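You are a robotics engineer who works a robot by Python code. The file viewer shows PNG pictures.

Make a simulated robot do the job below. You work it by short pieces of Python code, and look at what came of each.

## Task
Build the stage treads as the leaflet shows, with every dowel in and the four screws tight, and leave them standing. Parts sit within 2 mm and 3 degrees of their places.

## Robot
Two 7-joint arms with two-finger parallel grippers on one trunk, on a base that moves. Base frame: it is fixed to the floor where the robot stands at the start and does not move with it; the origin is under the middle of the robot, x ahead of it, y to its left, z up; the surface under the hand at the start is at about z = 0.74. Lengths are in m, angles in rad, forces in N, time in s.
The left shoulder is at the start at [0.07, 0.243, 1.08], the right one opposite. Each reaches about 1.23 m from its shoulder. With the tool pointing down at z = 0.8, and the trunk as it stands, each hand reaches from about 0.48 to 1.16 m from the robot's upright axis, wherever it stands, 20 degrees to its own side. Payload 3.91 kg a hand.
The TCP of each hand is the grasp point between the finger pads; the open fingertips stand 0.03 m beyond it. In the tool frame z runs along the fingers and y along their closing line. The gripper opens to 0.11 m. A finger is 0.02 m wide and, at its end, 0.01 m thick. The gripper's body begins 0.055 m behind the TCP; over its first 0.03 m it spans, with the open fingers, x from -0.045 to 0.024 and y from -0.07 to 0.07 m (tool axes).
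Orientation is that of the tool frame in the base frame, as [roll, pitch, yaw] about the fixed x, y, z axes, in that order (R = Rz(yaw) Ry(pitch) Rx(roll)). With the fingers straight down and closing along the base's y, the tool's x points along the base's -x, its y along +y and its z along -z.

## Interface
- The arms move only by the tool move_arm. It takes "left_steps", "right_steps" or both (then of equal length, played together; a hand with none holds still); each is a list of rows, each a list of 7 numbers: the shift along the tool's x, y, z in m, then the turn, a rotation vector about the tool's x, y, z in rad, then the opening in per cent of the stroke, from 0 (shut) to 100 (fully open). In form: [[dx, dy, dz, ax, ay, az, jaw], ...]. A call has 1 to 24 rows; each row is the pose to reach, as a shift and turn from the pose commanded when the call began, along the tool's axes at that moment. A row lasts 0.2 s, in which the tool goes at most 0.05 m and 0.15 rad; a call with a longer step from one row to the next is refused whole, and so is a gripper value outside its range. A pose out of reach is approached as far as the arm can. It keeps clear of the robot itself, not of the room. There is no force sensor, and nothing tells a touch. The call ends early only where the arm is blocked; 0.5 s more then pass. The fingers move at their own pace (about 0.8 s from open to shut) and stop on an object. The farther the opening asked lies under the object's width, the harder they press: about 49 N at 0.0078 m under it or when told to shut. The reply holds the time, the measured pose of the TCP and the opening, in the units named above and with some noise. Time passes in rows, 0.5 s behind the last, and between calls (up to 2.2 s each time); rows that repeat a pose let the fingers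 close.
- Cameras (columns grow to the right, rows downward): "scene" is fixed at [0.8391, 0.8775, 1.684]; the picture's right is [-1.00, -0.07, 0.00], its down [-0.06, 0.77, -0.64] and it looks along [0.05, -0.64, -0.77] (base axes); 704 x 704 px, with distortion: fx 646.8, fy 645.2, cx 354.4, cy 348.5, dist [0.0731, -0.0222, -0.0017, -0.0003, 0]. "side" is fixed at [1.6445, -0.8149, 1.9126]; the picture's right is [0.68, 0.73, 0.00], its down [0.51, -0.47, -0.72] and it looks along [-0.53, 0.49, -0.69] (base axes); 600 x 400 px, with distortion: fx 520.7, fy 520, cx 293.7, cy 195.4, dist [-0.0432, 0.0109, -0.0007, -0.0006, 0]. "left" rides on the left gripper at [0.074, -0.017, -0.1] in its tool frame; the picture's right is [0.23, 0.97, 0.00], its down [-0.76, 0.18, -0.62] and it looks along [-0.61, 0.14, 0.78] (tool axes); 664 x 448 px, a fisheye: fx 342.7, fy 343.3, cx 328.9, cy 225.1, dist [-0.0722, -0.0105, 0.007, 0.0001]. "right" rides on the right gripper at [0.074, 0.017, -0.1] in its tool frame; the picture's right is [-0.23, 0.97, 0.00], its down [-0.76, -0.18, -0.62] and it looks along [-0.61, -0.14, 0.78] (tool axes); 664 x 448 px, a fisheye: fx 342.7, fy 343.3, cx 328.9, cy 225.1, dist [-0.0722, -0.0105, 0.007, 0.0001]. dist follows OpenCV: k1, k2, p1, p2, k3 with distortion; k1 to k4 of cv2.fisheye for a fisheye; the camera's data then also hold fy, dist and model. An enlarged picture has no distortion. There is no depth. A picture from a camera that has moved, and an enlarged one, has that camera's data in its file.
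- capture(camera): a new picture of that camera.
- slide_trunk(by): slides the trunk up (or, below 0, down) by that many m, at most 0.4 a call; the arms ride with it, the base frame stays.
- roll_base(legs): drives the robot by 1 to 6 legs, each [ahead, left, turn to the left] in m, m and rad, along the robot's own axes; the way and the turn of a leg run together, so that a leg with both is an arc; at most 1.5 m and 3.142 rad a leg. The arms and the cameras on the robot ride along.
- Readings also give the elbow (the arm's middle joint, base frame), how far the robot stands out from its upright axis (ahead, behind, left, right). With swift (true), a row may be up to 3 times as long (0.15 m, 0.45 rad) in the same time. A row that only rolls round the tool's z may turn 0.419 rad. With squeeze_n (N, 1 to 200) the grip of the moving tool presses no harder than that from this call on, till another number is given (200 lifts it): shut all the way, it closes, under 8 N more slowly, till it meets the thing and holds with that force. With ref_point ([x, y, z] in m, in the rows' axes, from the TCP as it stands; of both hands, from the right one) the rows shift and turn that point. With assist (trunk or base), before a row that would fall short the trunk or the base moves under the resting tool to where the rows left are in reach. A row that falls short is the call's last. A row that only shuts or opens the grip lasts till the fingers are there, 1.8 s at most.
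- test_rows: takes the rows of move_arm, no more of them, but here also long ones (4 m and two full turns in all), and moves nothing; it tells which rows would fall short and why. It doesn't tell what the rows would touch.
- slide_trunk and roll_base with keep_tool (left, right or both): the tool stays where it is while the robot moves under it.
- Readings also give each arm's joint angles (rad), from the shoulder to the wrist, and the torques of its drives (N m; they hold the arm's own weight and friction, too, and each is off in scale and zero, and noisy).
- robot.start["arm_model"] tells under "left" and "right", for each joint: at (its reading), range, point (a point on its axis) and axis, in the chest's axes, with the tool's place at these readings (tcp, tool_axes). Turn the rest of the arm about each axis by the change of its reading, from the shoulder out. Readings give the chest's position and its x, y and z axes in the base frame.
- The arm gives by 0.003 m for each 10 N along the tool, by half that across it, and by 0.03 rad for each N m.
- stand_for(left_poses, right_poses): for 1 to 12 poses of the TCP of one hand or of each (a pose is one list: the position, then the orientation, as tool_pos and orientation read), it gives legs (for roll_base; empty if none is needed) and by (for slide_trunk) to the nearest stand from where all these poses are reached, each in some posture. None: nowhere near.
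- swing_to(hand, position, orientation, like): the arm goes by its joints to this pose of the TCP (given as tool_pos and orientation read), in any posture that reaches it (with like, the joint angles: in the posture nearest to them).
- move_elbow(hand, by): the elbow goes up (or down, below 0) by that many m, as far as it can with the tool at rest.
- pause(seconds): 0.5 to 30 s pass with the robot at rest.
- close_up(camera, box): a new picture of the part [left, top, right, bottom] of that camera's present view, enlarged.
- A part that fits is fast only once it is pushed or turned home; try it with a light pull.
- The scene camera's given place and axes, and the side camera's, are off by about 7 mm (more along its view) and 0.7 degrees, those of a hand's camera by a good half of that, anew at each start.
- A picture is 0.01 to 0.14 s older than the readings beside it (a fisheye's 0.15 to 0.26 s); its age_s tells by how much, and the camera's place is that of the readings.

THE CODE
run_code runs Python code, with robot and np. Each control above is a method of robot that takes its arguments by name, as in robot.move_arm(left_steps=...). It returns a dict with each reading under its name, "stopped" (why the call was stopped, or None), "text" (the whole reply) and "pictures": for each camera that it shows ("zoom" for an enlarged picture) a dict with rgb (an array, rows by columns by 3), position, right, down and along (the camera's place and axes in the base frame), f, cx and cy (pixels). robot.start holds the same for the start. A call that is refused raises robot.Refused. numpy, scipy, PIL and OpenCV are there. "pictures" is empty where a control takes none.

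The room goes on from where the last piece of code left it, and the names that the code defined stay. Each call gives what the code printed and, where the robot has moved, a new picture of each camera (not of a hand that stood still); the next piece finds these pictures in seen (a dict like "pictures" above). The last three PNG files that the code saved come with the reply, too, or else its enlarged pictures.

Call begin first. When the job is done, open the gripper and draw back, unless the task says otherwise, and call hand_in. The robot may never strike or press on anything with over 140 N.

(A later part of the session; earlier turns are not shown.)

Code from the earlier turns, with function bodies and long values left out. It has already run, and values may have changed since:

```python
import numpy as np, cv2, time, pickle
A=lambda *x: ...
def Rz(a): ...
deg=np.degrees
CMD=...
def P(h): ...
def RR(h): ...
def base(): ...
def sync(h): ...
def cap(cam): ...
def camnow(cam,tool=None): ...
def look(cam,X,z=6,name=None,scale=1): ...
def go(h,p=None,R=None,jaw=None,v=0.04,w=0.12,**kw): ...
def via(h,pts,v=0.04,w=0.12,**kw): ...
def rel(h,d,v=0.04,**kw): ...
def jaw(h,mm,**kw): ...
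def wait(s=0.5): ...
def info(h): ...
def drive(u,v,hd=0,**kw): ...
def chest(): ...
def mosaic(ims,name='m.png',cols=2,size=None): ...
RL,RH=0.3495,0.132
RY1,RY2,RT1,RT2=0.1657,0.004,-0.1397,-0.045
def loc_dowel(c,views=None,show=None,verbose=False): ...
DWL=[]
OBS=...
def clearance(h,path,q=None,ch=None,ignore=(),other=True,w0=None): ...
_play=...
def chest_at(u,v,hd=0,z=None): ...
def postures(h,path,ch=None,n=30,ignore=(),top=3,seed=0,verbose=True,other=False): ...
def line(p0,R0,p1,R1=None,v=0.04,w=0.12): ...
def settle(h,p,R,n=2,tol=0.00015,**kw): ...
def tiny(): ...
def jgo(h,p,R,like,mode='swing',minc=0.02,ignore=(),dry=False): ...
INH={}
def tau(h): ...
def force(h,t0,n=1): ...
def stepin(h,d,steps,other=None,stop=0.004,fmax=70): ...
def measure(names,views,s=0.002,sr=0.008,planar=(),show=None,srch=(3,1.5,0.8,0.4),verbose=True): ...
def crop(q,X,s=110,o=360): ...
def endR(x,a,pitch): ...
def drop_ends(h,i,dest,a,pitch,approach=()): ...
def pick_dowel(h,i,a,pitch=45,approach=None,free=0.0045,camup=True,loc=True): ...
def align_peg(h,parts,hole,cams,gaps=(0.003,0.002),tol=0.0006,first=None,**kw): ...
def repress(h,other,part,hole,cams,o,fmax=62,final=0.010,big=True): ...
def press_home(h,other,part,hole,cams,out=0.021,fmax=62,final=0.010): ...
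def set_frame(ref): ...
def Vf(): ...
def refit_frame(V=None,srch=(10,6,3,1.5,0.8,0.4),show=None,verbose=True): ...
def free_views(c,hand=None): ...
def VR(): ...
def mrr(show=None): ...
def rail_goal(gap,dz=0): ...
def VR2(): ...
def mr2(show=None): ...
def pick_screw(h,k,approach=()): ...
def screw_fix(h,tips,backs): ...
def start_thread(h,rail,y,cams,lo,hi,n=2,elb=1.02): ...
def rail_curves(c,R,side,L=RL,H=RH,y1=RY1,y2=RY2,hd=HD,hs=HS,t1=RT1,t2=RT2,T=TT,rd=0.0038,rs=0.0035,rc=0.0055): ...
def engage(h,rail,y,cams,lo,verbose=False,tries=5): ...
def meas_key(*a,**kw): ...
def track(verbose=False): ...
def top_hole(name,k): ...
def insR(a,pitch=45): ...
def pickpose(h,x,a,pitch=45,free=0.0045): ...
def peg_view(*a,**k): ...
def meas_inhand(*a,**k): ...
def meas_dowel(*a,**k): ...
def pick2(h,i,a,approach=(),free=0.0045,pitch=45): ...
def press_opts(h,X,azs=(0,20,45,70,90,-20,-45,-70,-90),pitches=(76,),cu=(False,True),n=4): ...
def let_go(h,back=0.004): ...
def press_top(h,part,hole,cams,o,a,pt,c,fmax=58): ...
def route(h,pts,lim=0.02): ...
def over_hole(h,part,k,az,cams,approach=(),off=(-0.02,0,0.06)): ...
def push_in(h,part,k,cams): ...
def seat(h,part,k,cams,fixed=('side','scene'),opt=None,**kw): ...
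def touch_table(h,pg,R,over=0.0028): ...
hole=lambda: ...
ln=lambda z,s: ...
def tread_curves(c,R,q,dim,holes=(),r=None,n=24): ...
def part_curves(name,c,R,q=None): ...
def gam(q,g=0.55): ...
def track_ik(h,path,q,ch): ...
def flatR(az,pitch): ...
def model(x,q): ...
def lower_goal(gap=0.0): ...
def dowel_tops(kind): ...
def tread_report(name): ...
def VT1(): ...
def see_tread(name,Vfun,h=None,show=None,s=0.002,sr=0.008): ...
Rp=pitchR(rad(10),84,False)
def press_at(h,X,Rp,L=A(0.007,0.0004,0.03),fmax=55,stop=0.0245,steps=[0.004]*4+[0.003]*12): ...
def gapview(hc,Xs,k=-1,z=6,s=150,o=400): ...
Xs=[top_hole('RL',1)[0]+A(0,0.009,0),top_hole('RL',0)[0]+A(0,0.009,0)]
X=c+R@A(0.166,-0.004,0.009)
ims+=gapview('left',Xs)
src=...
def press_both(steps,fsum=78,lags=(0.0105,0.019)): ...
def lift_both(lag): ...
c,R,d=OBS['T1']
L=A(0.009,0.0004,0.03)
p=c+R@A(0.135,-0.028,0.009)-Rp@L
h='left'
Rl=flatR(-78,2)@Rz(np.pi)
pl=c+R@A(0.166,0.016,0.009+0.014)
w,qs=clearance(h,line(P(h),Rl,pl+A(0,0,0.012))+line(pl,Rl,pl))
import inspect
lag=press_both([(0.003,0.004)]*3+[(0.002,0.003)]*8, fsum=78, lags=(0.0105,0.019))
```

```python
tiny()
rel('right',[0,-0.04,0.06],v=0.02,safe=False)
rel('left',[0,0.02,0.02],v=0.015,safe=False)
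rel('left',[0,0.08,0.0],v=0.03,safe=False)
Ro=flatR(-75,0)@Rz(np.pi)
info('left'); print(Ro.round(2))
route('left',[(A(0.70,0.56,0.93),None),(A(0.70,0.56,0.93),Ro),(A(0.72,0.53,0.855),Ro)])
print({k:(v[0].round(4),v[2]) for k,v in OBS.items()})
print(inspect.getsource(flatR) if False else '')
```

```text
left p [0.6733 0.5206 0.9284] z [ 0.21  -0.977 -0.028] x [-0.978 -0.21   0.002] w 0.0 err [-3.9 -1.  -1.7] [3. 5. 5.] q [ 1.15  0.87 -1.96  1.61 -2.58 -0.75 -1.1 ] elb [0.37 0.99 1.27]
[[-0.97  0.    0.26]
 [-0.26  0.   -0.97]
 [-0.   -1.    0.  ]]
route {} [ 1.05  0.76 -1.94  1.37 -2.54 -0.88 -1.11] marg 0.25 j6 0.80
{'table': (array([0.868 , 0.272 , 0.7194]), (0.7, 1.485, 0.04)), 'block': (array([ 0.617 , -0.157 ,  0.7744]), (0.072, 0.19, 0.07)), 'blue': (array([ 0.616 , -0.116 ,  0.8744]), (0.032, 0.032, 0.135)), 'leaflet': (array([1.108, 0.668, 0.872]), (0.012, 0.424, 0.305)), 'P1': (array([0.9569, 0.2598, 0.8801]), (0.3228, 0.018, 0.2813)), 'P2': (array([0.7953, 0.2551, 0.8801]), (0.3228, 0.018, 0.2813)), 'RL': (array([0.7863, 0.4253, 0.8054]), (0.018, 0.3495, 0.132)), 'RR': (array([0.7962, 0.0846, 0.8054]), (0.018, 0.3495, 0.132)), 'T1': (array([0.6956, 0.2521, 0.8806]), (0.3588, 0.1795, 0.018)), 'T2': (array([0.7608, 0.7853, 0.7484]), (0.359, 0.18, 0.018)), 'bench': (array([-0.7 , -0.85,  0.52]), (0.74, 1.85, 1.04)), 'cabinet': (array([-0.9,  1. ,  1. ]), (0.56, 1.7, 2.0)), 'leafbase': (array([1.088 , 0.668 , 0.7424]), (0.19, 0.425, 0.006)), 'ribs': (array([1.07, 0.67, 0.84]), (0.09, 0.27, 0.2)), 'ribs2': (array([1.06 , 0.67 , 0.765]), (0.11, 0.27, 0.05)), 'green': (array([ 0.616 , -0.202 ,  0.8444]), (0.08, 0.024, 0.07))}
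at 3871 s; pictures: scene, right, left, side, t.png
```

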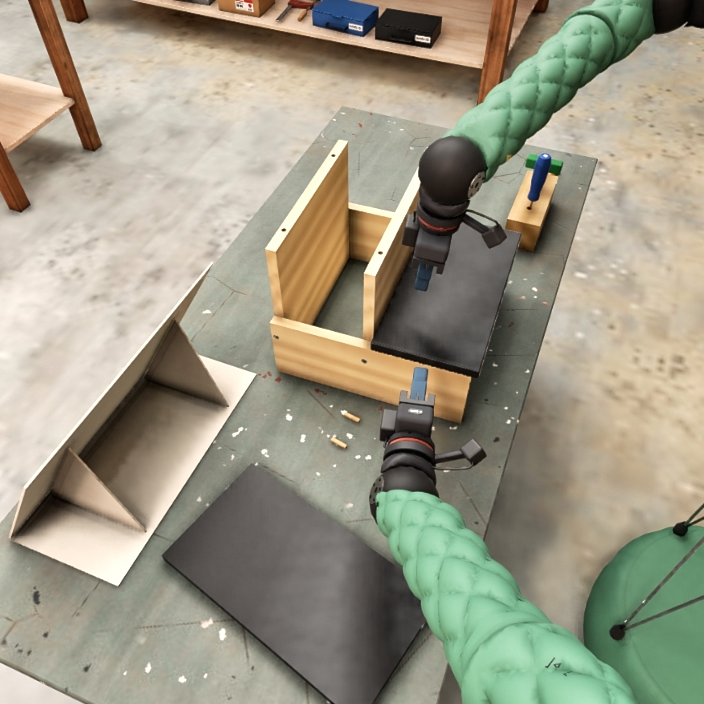

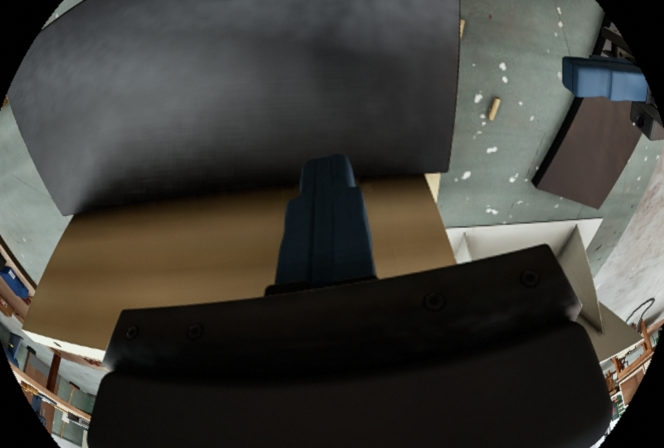

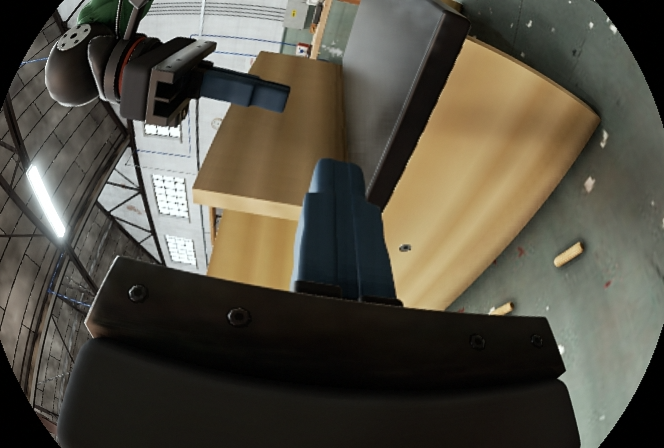

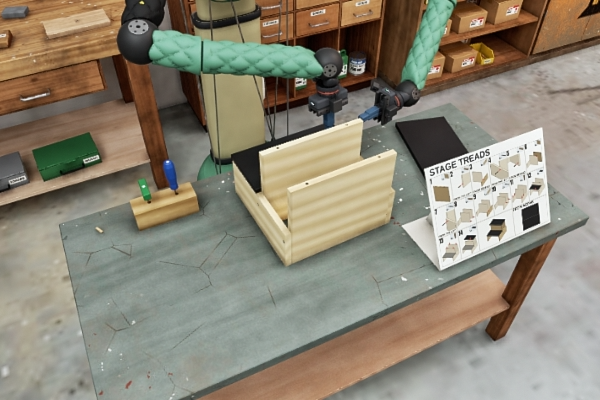

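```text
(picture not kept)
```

```python
tiny()
via('left',[(A(0.70,0.55,0.93),None),(A(0.72,0.55,0.855),Ro),(A(0.72,0.53,0.855),Ro)])
c,R,d=OBS['RL']
Xs=[c+R@A(-0.009,y,RH/2) for y in (-0.165,RT1,RT2,-0.012)]
print(np.round(Xs,3), camnow('left')['position'])
mosaic(gapview('left',Xs),'m.png',4)
```

```text
[[0.621 0.429 0.871]
 [0.646 0.43  0.871]
 [0.741 0.433 0.871]
 [0.774 0.434 0.871]] [0.6217 0.6038 0.8767]
at 3873 s; pictures: scene, left, side, t.png, m.png
```

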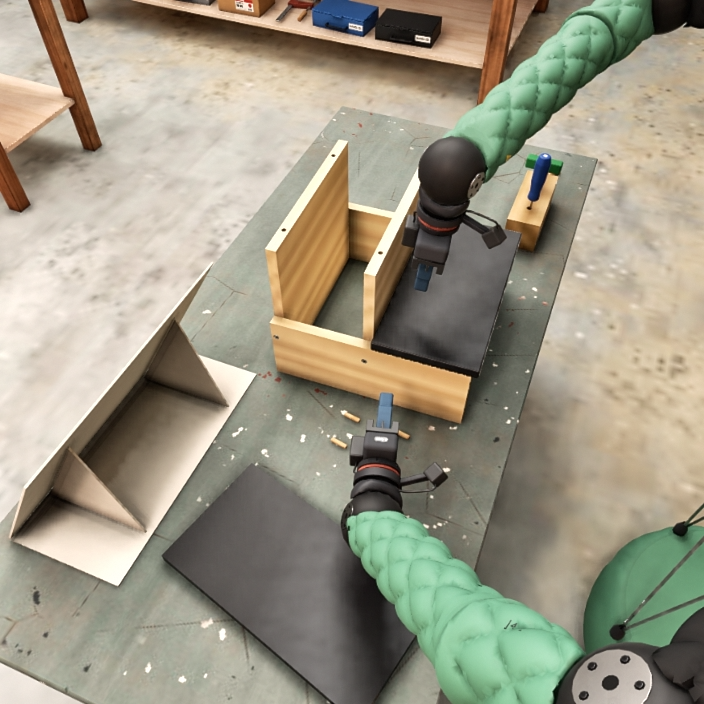

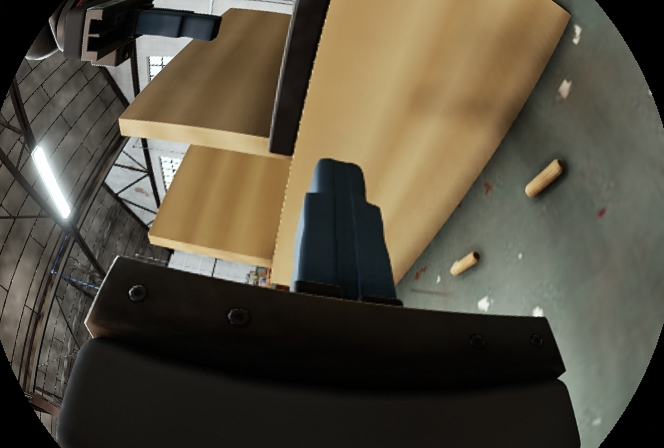

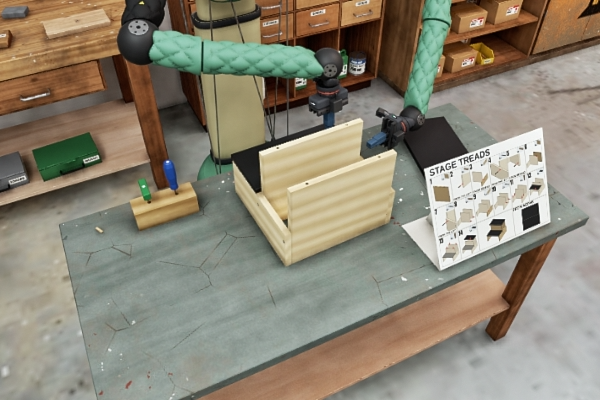

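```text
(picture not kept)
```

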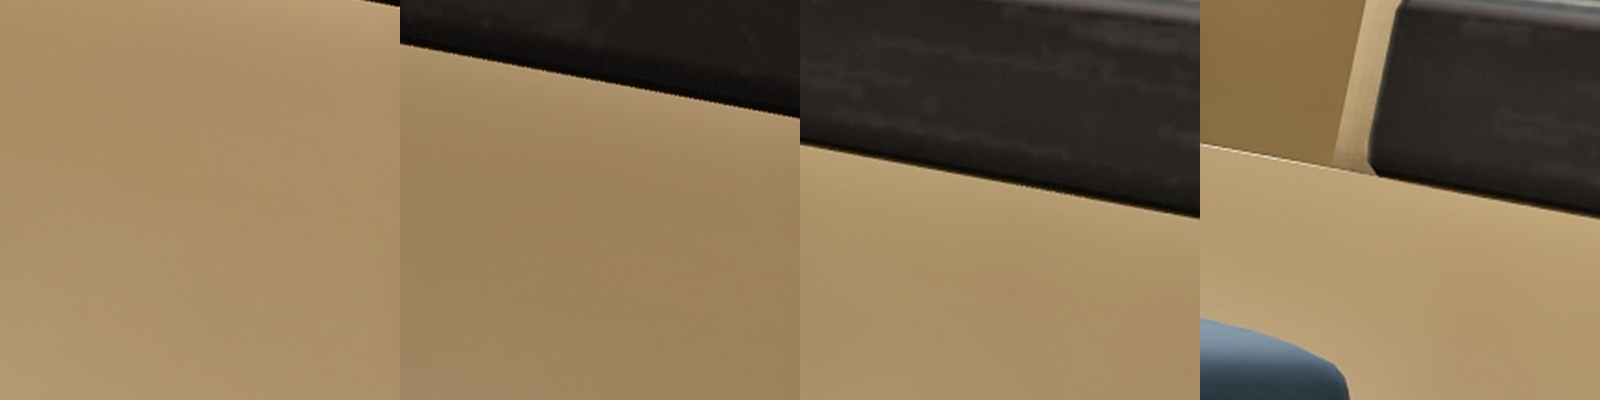

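```python
tiny()
rel('right',[0,-0.2,0.08],v=0.04)
Ro2=flatR(-80,0)@Rz(np.pi)
pts=[(A(0.66,0.56,0.855),None),(A(0.53,0.53,0.850),Ro2),(A(0.53,0.16,0.849),Ro2)]
route('left',pts,0.03)
via('left',pts)
c,R,d=OBS['RR']
Xs=[c+R@A(-0.009,y,RH/2) for y in (-0.172,RT1,-0.09,RT2)]
print(np.round(Xs,3), camnow('left')['position'])
mosaic(gapview('left',Xs),'m.png',4)
```

```text
route {} [ 0.77  0.43 -1.71  1.6  -2.36 -0.38 -1.58] marg 0.27 j6 0.38
[[0.624 0.089 0.871]
 [0.656 0.09  0.871]
 [0.706 0.091 0.871]
 [0.751 0.092 0.871]] [0.4353 0.2411 0.8704]
at 3879 s; pictures: scene, right, left, side, t.png, m.png
```

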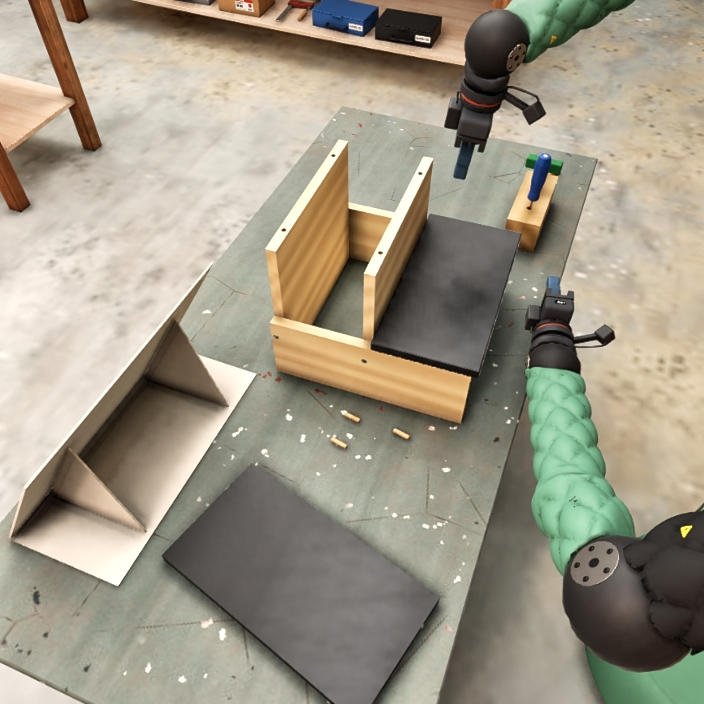

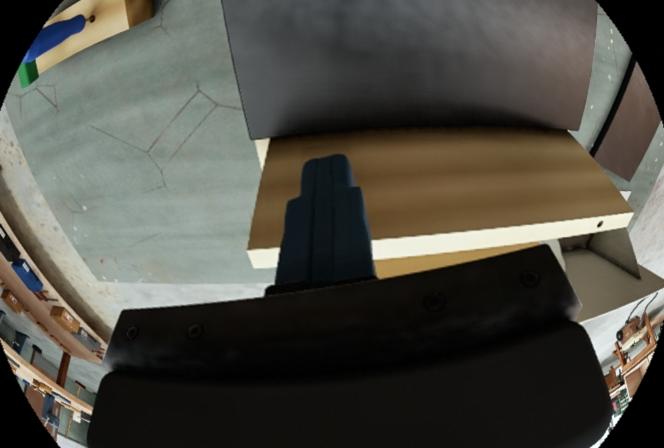

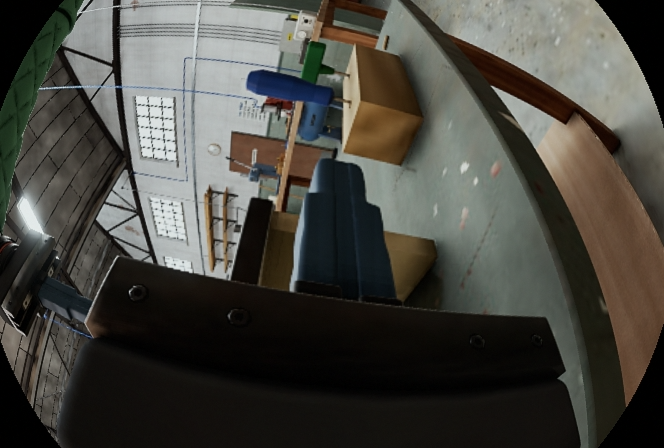

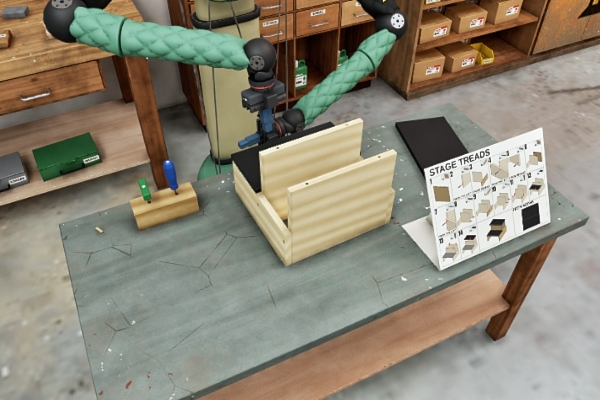

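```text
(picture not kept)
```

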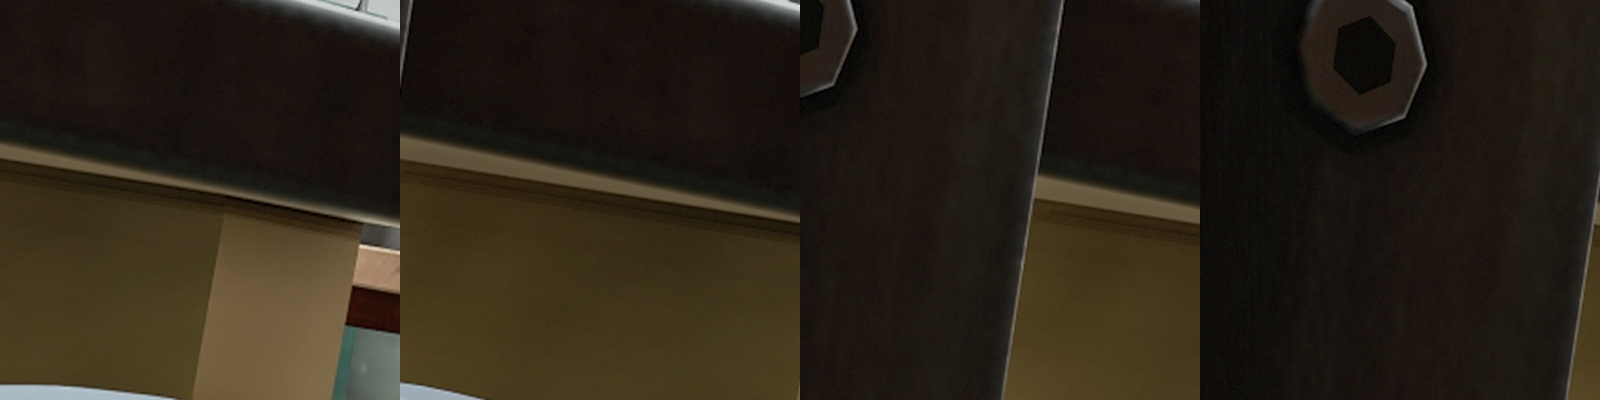

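```python
tiny()
Ro3=flatR(-70,0)@Rz(np.pi); ims=[]
for z in (0.8505,0.825):
    go('left',A(0.555,0.13,z),Ro3); print(camnow('left')['position'])
    ims+=gapview('left',[c+R@A(0.0,-0.1745,RH/2),c+R@A(-0.009,RT1,RH/2),c+R@A(-0.009,-0.1,RH/2)],s=150,o=400)
mosaic(ims,'m.png',3)
```

```text
[0.448  0.1947 0.8724]
[0.4498 0.1959 0.8462]
at 3882 s; pictures: scene, left, side, t.png, m.png
```

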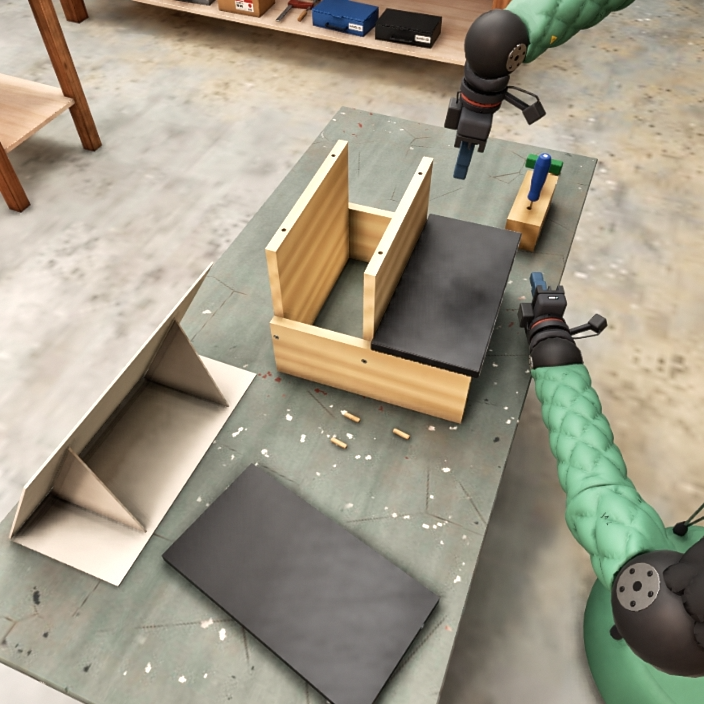

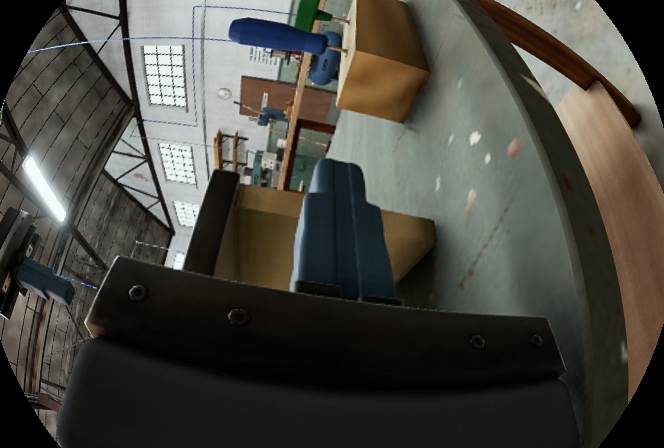

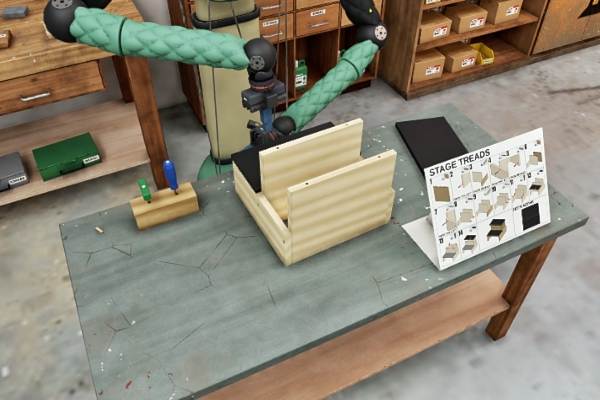

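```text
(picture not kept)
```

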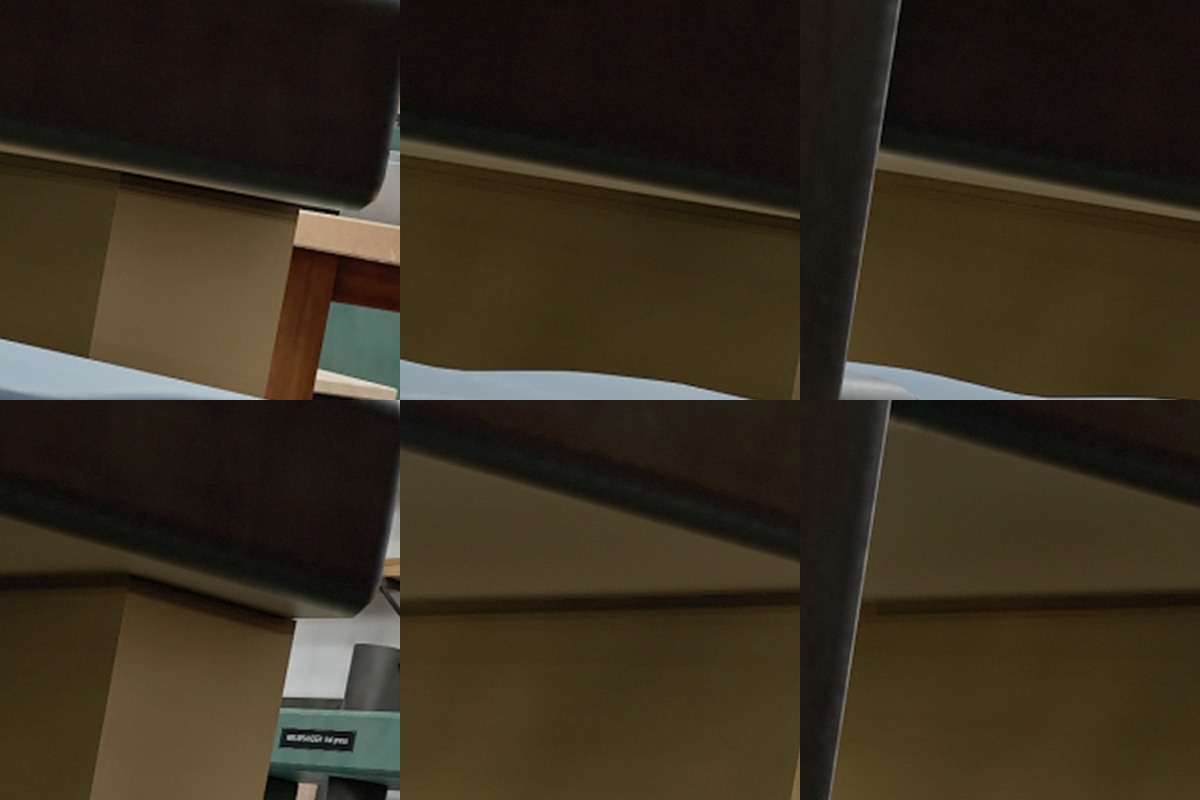

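```python
tiny()
via('left',[(A(0.52,0.16,0.86),Ro2),(A(0.52,0.50,0.90),Ro2),(A(0.58,0.62,0.98),Ro2)])
rel('right',[-0.08,-0.15,0.08])
wait(0.6); track(True); measure(['T1'],VT1(),s=0.002); tread_report('T1')
for i in (0,1,2):
    x=loc_dowel(DWL[i]); print(i,x[:2].round(4),deg(x[2]).round(1),((x-DWL[i])[:2]*1000).round(1)); 
for k in ('P2','P1'): print([top_hole(k,j)[0].round(4) for j in (0,1)])
print(base(),chest()[0])
for ch in (chest(),chest_at(0.03,0.2,0,1.43)):
    p,R=pickpose('left',DWL[1],-10); p2,R2=pickpose('left',DWL[0],-10)
    Rm=R@Rz(-np.pi/2); H=top_hole('P1',1)[0]; Ri=insR(15)
    path=[(p,R,18)]+line(p,R,p+A(0,0.05,0.15))+line(p+A(0,0.05,0.15),R,A(0.72,0.52,1.1),Rm)+line(A(0.72,0.52,1.1),Rm,A(0.8,0.42,1.14),Ri)+line(A(0.8,0.42,1.14),Ri,H+A(-0.01,0,0.04),Ri)
    postures('left',path,ch)
```

```text
frame moved [0.2 0. ] 0.6 u_mid,v_L [0.7901 0.4344] yaw 29.9 [(336, 345), (543, 585)]
inl [(127, 130), (75, 78), (60, 61), (51, 53)] | d [0.2, -0.0, -1.2, -7.1, 2.1, 0.3] | sd [0.08, 0.08, 0.09]
hole-dowel [  0.8  -0.  -10.7] [  0.8  -0.1 -11. ] [  0.6   0.2 -10.5] [  0.6   0.1 -10.9]
0 [0.791  0.4881] -8.3 [-0.1  0. ]
1 [0.7    0.4891] -9.9 [-1.   0.2]
2 [0.7924 0.5449] -10.6 [-0.  -0.1]
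[array([0.7987, 0.1451, 1.0207]), array([0.7921, 0.365 , 1.0207])]
[array([0.9603, 0.1499, 1.0207]), array([0.9538, 0.3698, 1.0207])]
[-0.0375  0.3634 -0.0168] [-0.0266  0.3597  1.4357]
 1.40 [ 0.99  0.67 -1.9   1.7  -0.02 -0.89 -1.42] -> [ 0.88  0.22 -0.92  1.38  0.1  -1.43  1.08] marg 0.29 j6 j6 0.91 clr 0.059 self 0.21 jump 0.11
 1.39 [ 0.79  0.7  -1.61  1.7  -0.02 -0.89 -1.64] -> [ 0.74  0.08 -0.65  1.38 -0.11 -1.43  0.87] marg 0.28 j6 j6 0.91 clr 0.059 self 0.16 jump 0.11
 1.21 [ 1.33  0.48 -2.42  1.7  -0.02 -0.9  -0.94] -> [ 1.16  0.34 -1.39  1.38  0.42 -1.35  1.39] marg 0.10 j3 j6 0.91 clr 0.059 self 0.26 jump 0.11
 1.40 [ 0.34  0.92 -1.09  1.83 -0.02 -0.72 -1.96] -> [ 0.51  0.15 -0.36  1.68 -0.13 -1.46  0.59] marg 0.28 j4 j6 0.74 clr 0.059 self 0.12 jump 0.10
 1.39 [ 0.63  0.97 -1.49  1.83 -0.11 -0.74 -1.67] -> [ 0.71  0.45 -0.76  1.68  0.15 -1.46  0.97] marg 0.28 j4 j6 0.75 clr 0.059 self 0.21 jump 0.12
 1.39 [ 0.83  0.97 -1.74  1.83 -0.15 -0.75 -1.5 ] -> [ 0.86  0.56 -1.01  1.68  0.28 -1.42  1.16] marg 0.28 j4 j6 0.76 clr 0.059 self 0.24 jump 0.13
at 3889 s; pictures: scene, right, left, side, t.png
```

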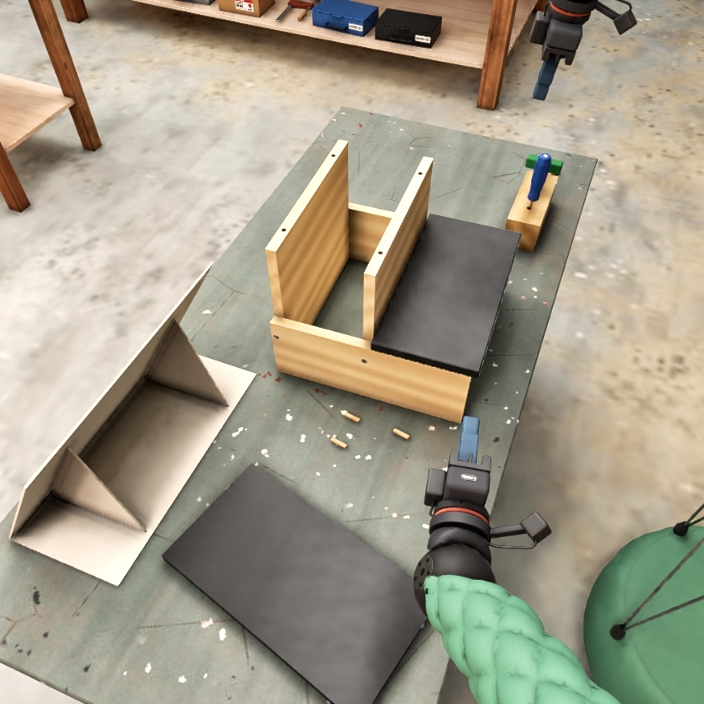

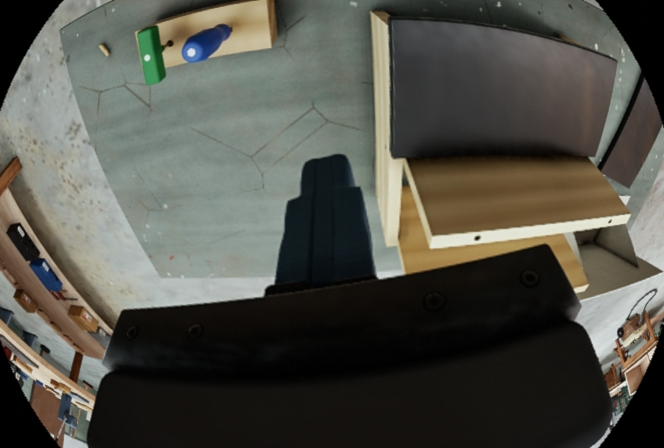

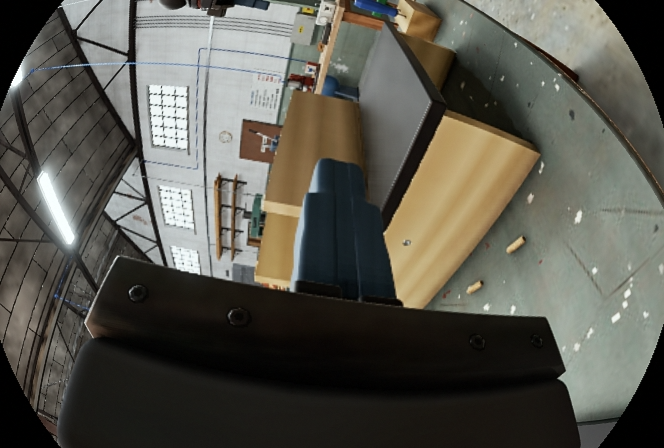

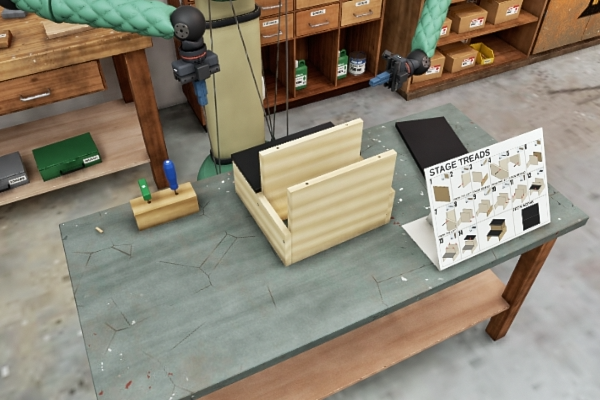

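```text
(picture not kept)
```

```python
tiny()
rel('left',[0,0.08,0.10])
drive(0.03,0.2)
p,R=pickpose('left',DWL[1],-10)
jgo('left',A(0.62,0.62,1.05),R,[0.83,0.97,-1.74,1.83,-0.15,-0.75,-1.5],dry=True)
info('left')
```

```text
base [0.0318 0.201  0.0122]
[ 1.17  1.47 -1.75  2.3   0.33 -0.72 -1.91] 20 {}
left p [0.6366 0.5545 1.0804] z [ 0.198 -0.98  -0.005] x [-0.98  -0.198  0.001] w 0.0 err [0. 0. 0.] [0. 0. 0.] q [ 1.38  1.31 -2.06  1.89 -2.84 -0.89 -0.84] elb [0.26 0.96 1.39]
at 3893 s; pictures: scene, right, left, side, t.png
```

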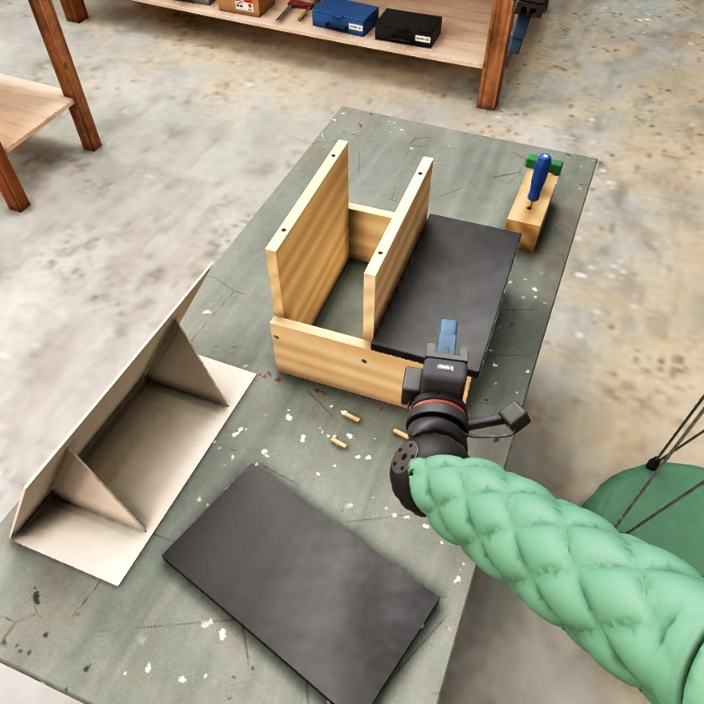

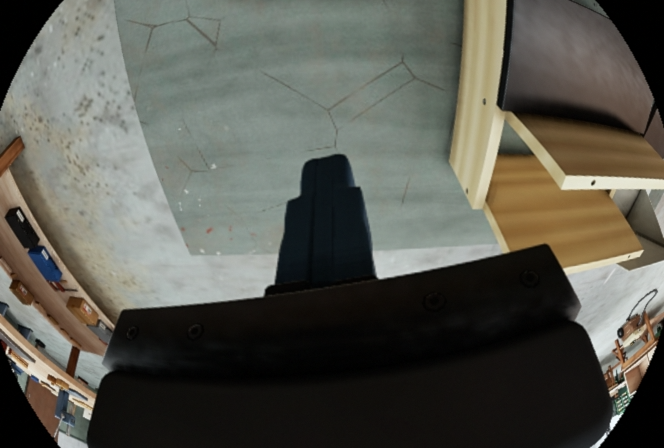

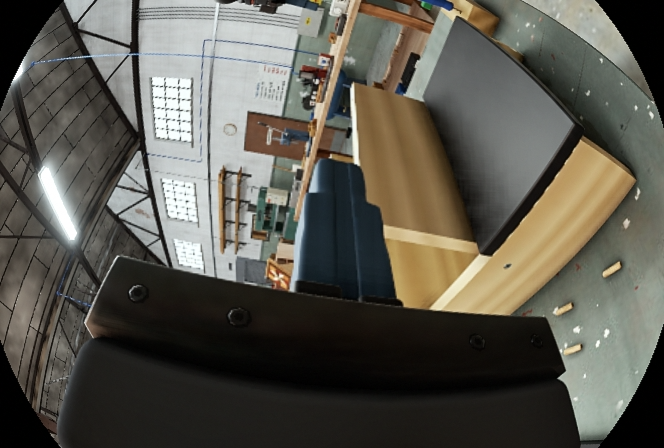

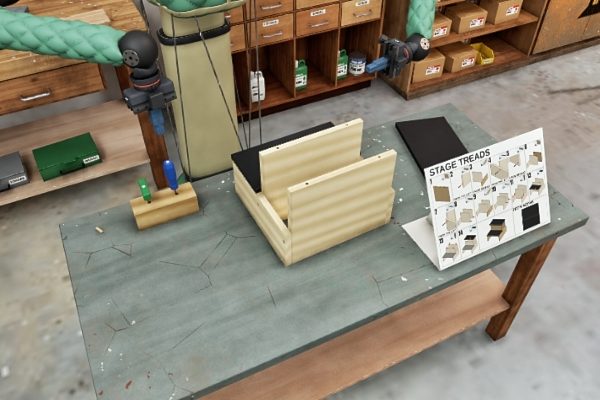

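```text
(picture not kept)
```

```python
tiny()
jgo('left',A(0.70,0.64,0.98),R,[0.83,0.97,-1.74,1.83,-0.15,-0.75,-1.5]); info('left')
route('left',[(p+A(0,0.03,0.12),R,18),(p+A(0,0,0.035),R),(p,R)])
pick2('left',1,-10,approach=[(p+A(0,0.03,0.12),R,18)])
wait(0.6); mosaic([look('left',P('left')+RR('left')@INH['left'][0],3),look('scene',P('left'),6)],'m.png',2,size=500)
```

```text
left p [0.699  0.6401 0.9799] z [ 0.698 -0.121 -0.705] x [ 0.695 -0.121  0.709] w 0.0 err [-1.   0.1 -0.1] [-0. -3.  1.] q [ 1.15  1.33 -1.77  2.06  0.28 -0.61 -1.87] elb [0.24 0.96 1.36]
route {('finger', 'table'): (-0.0006, 7), ('hand', 'RL'): (0.0101, 6), ('hand', 'T1'): (0.013, 6)} [ 0.83  0.96 -1.75  1.84 -0.15 -0.76 -1.5 ] marg 0.45 j6 0.65
hand view [-0.3  1.3] 0.2
touch dz 1.8 lag 4.0 F 12 grip 5.7 5.7
(array([ 0.0003, -0.0008,  0.0343]), array([0.7046, 0.    , 0.7097]))
at 3912 s; pictures: scene, right, left, side, t.png, m.png
```

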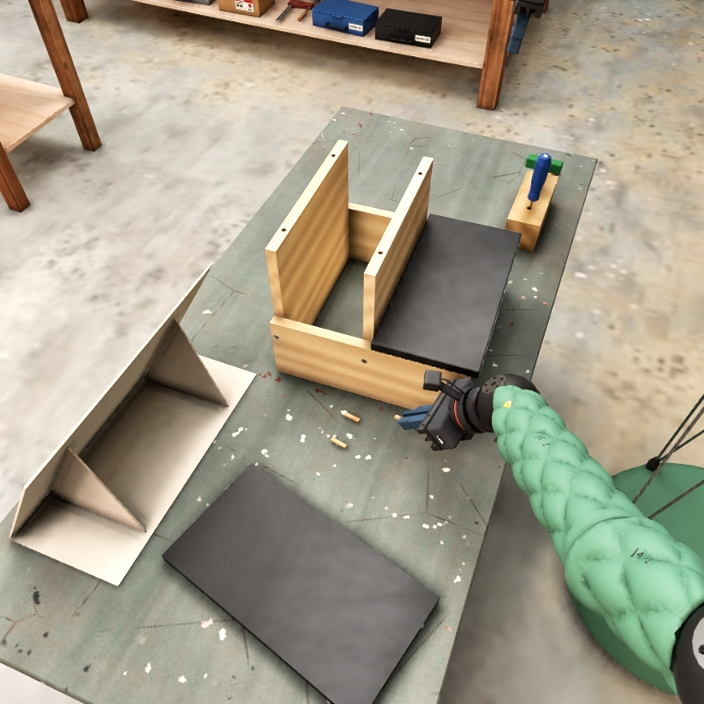

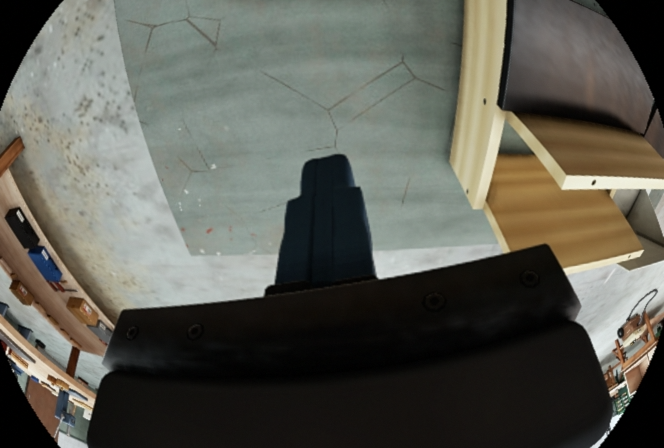

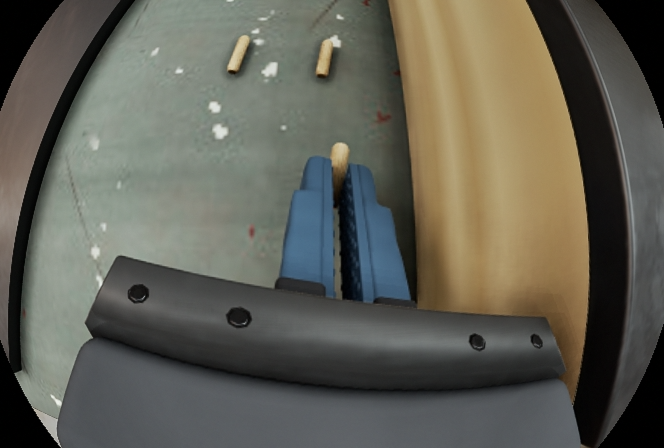

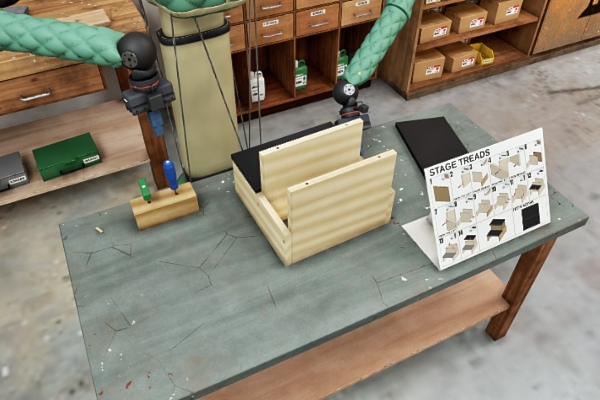

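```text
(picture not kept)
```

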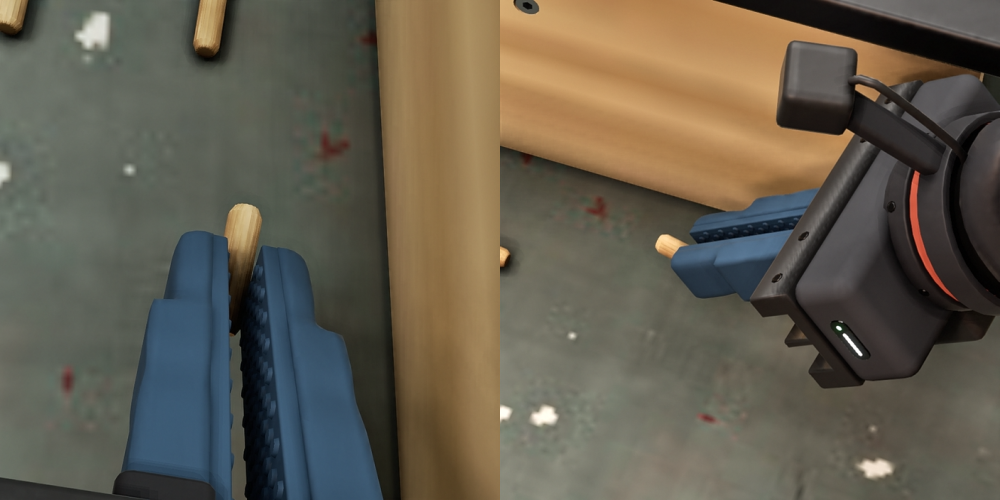

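```python
tiny()
R0=RR('left'); Rm=R0@Rz(-np.pi/2)
cams=['left','scene','side']
e=over_hole('left','P1',1,15,cams,approach=[(A(0.70,0.55,0.88),None),(A(0.76,0.56,1.06),Rm),(A(0.86,0.44,1.14),'R')])
```

```text
route {} [ 0.83  0.54 -0.91  1.79  0.27 -1.54  1.09] marg 0.43 j6 0.72
inhand [-0.12 -0.46 34.43] [0.706 0.042 0.707] [(12, 14), (18, 22), (36, 36)]
tip-hole [-0.67 -0.2   6.94] axis err [-2. -1.  0.] inhand [-0.1 -0.5 34.4]
tip-hole [-0.39  0.78  3.57] axis err [ 5.  2. -0.] inhand [-0.1 -0.5 34.4]
tip-hole [-0.35  0.19  1.86] axis err [-2.  1.  0.] inhand [-0.  -0.5 34.3]
left p [0.9307 0.3643 1.0631] z [ 0.69   0.154 -0.707] x [-0.676 -0.21  -0.706] w 5.7 err [-0.6  2.3 -1.3] [-1.  6.  5.] q [ 0.78  0.53 -0.92  1.72  0.23 -1.41  1.12] elb [0.45 0.7  1.11]
at 3927 s; pictures: scene, left, side, f.png, a.png, m.png
```

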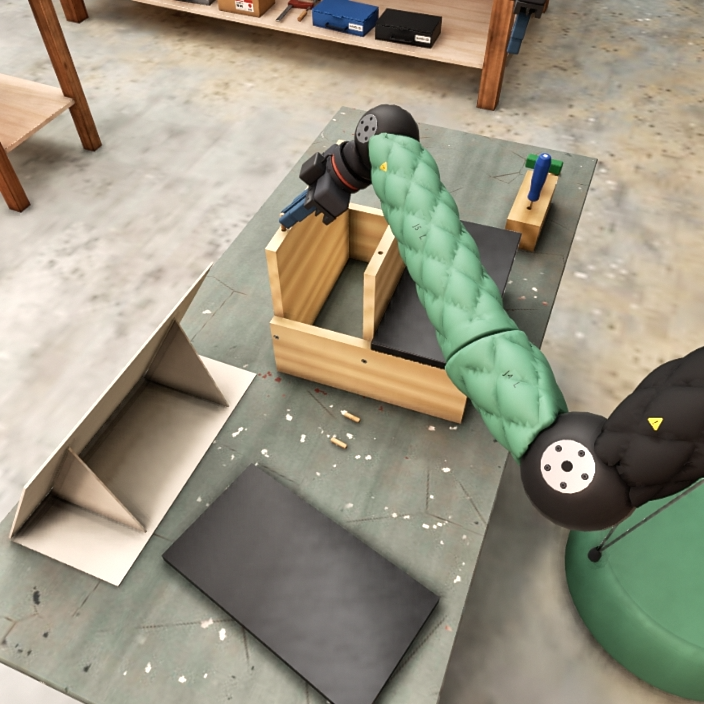

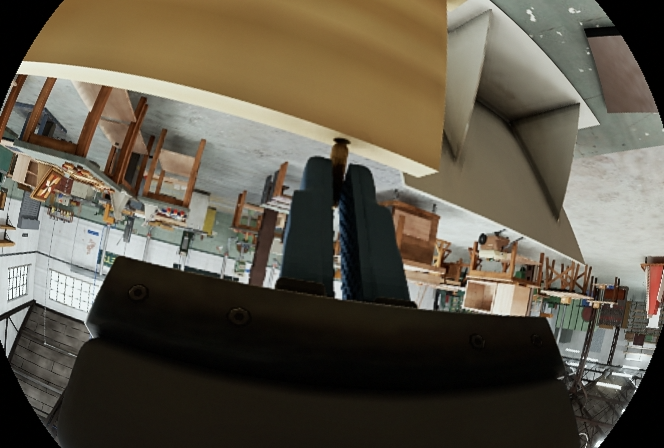

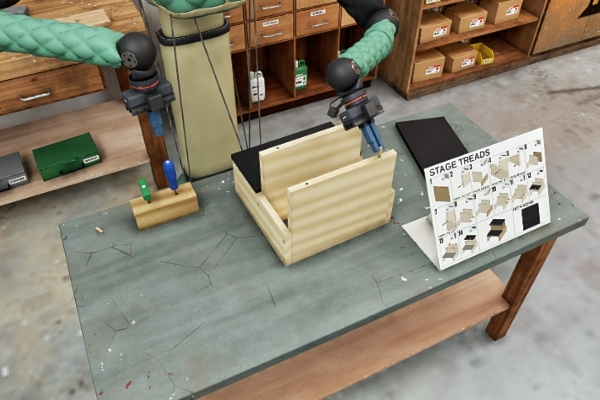

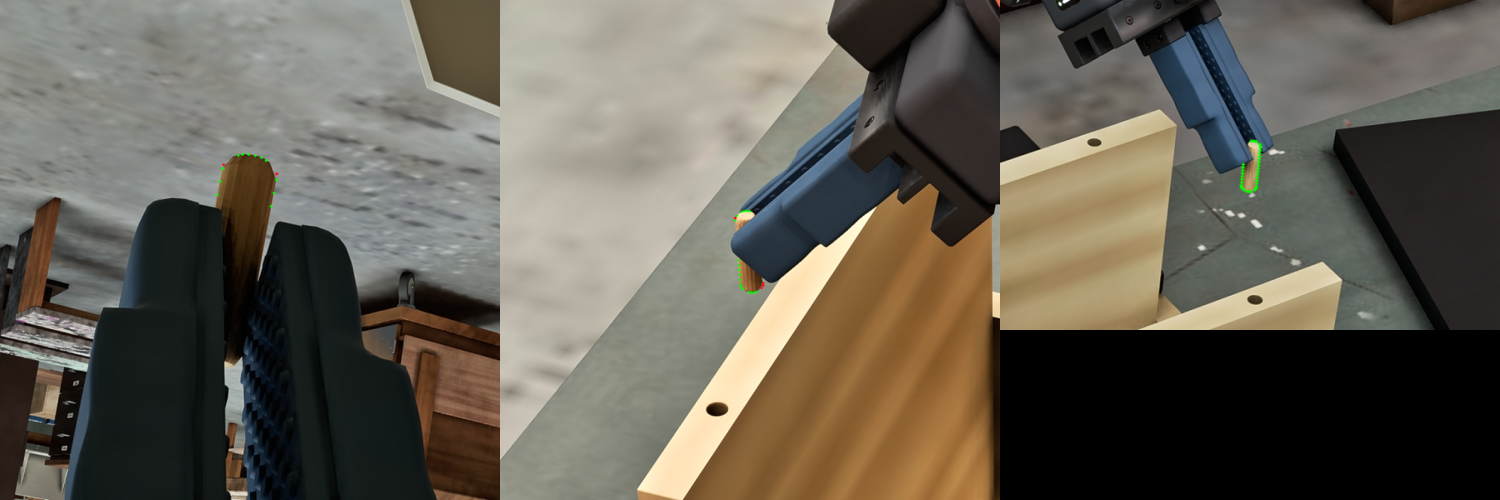

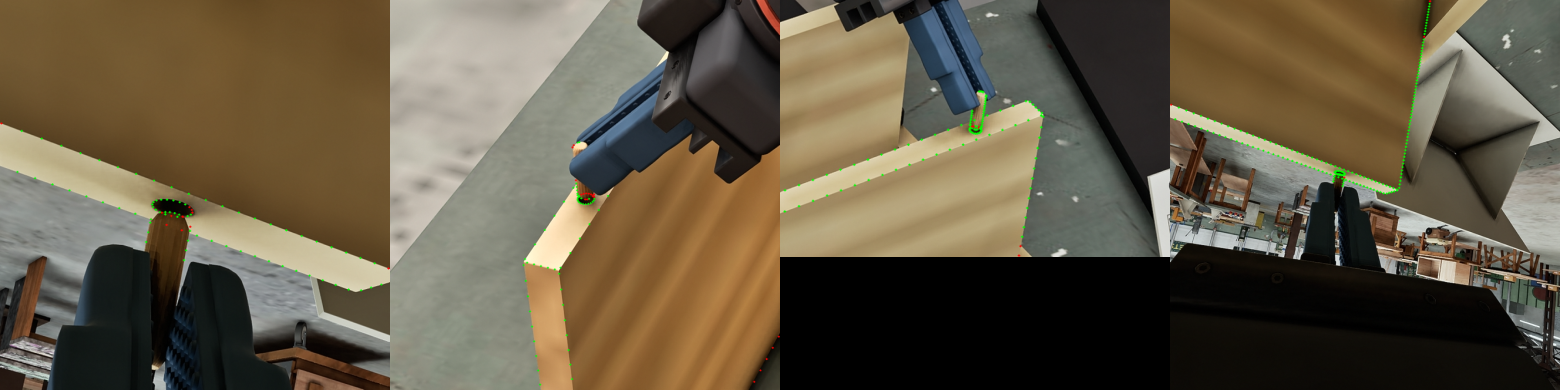

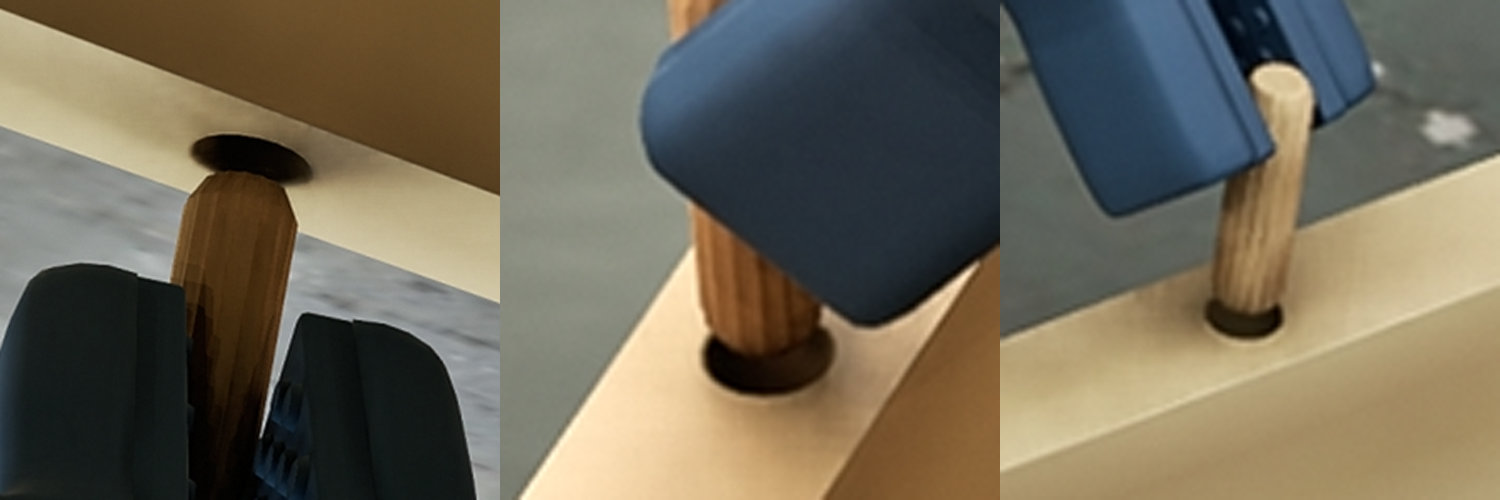

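```python
tiny()
o=seat('left','P1',1,cams,azs=(0,15,30,-15),pitches=(76,),cu=(False,)); info('left')
```

```text
cmd:adv 2.0:2.1(0N) 4.0:3.9(2N) 6.0:6.5(1N) 8.0:6.6(3N) 10.0:6.6(6N) 12.0:8.5(9N) 14.0:9.1(11N) lateral [-0.3 -0.4  0. ]
tip-hole [ 0.   -0.07 -6.67] axis err [  5. -11.   0.] inhand [-0.2 -0.6 34.1]
dowel out 22.94 lateral [-0.28 -0.07  0.  ] [(100, 104), (83, 91)]
(0, 76, False, np.float64(0.36), 0.0838, array([ 0.91,  0.47, -0.88,  1.48,  0.78, -1.62,  0.69]))
cmd:adv 4.0:2.5(1N) 8.0:2.7(8N) 12.0:3.7(12N) 16.0:5.6(17N) 19.0:7.0(19N) 22.0:8.7(23N) 25.0:9.9(24N) 28.0:10.6(27N) 31.0:11.4(31N) 34.0:13.4(32N) 37.0:15.0(36N) 40.0:15.3(38N) lateral [-0.2 -0.9  0. ]
tips over edge 11.8
dowel out 9.82 lateral [-0.07 -0.34  0.  ] [(74, 90), (79, 90)]
left p [0.9489 0.371  1.0889] z [ 0.241 -0.002 -0.971] x [-0.971 -0.002 -0.241] w 28.0 err [-1.3 -0.3  0.3] [3. 4. 3.] q [ 0.94  0.48 -0.87  1.51  0.81 -1.66  0.7 ] elb [0.51 0.67 1.16]
at 3947 s; pictures: scene, left, side, t.png, a.png, f.png
```

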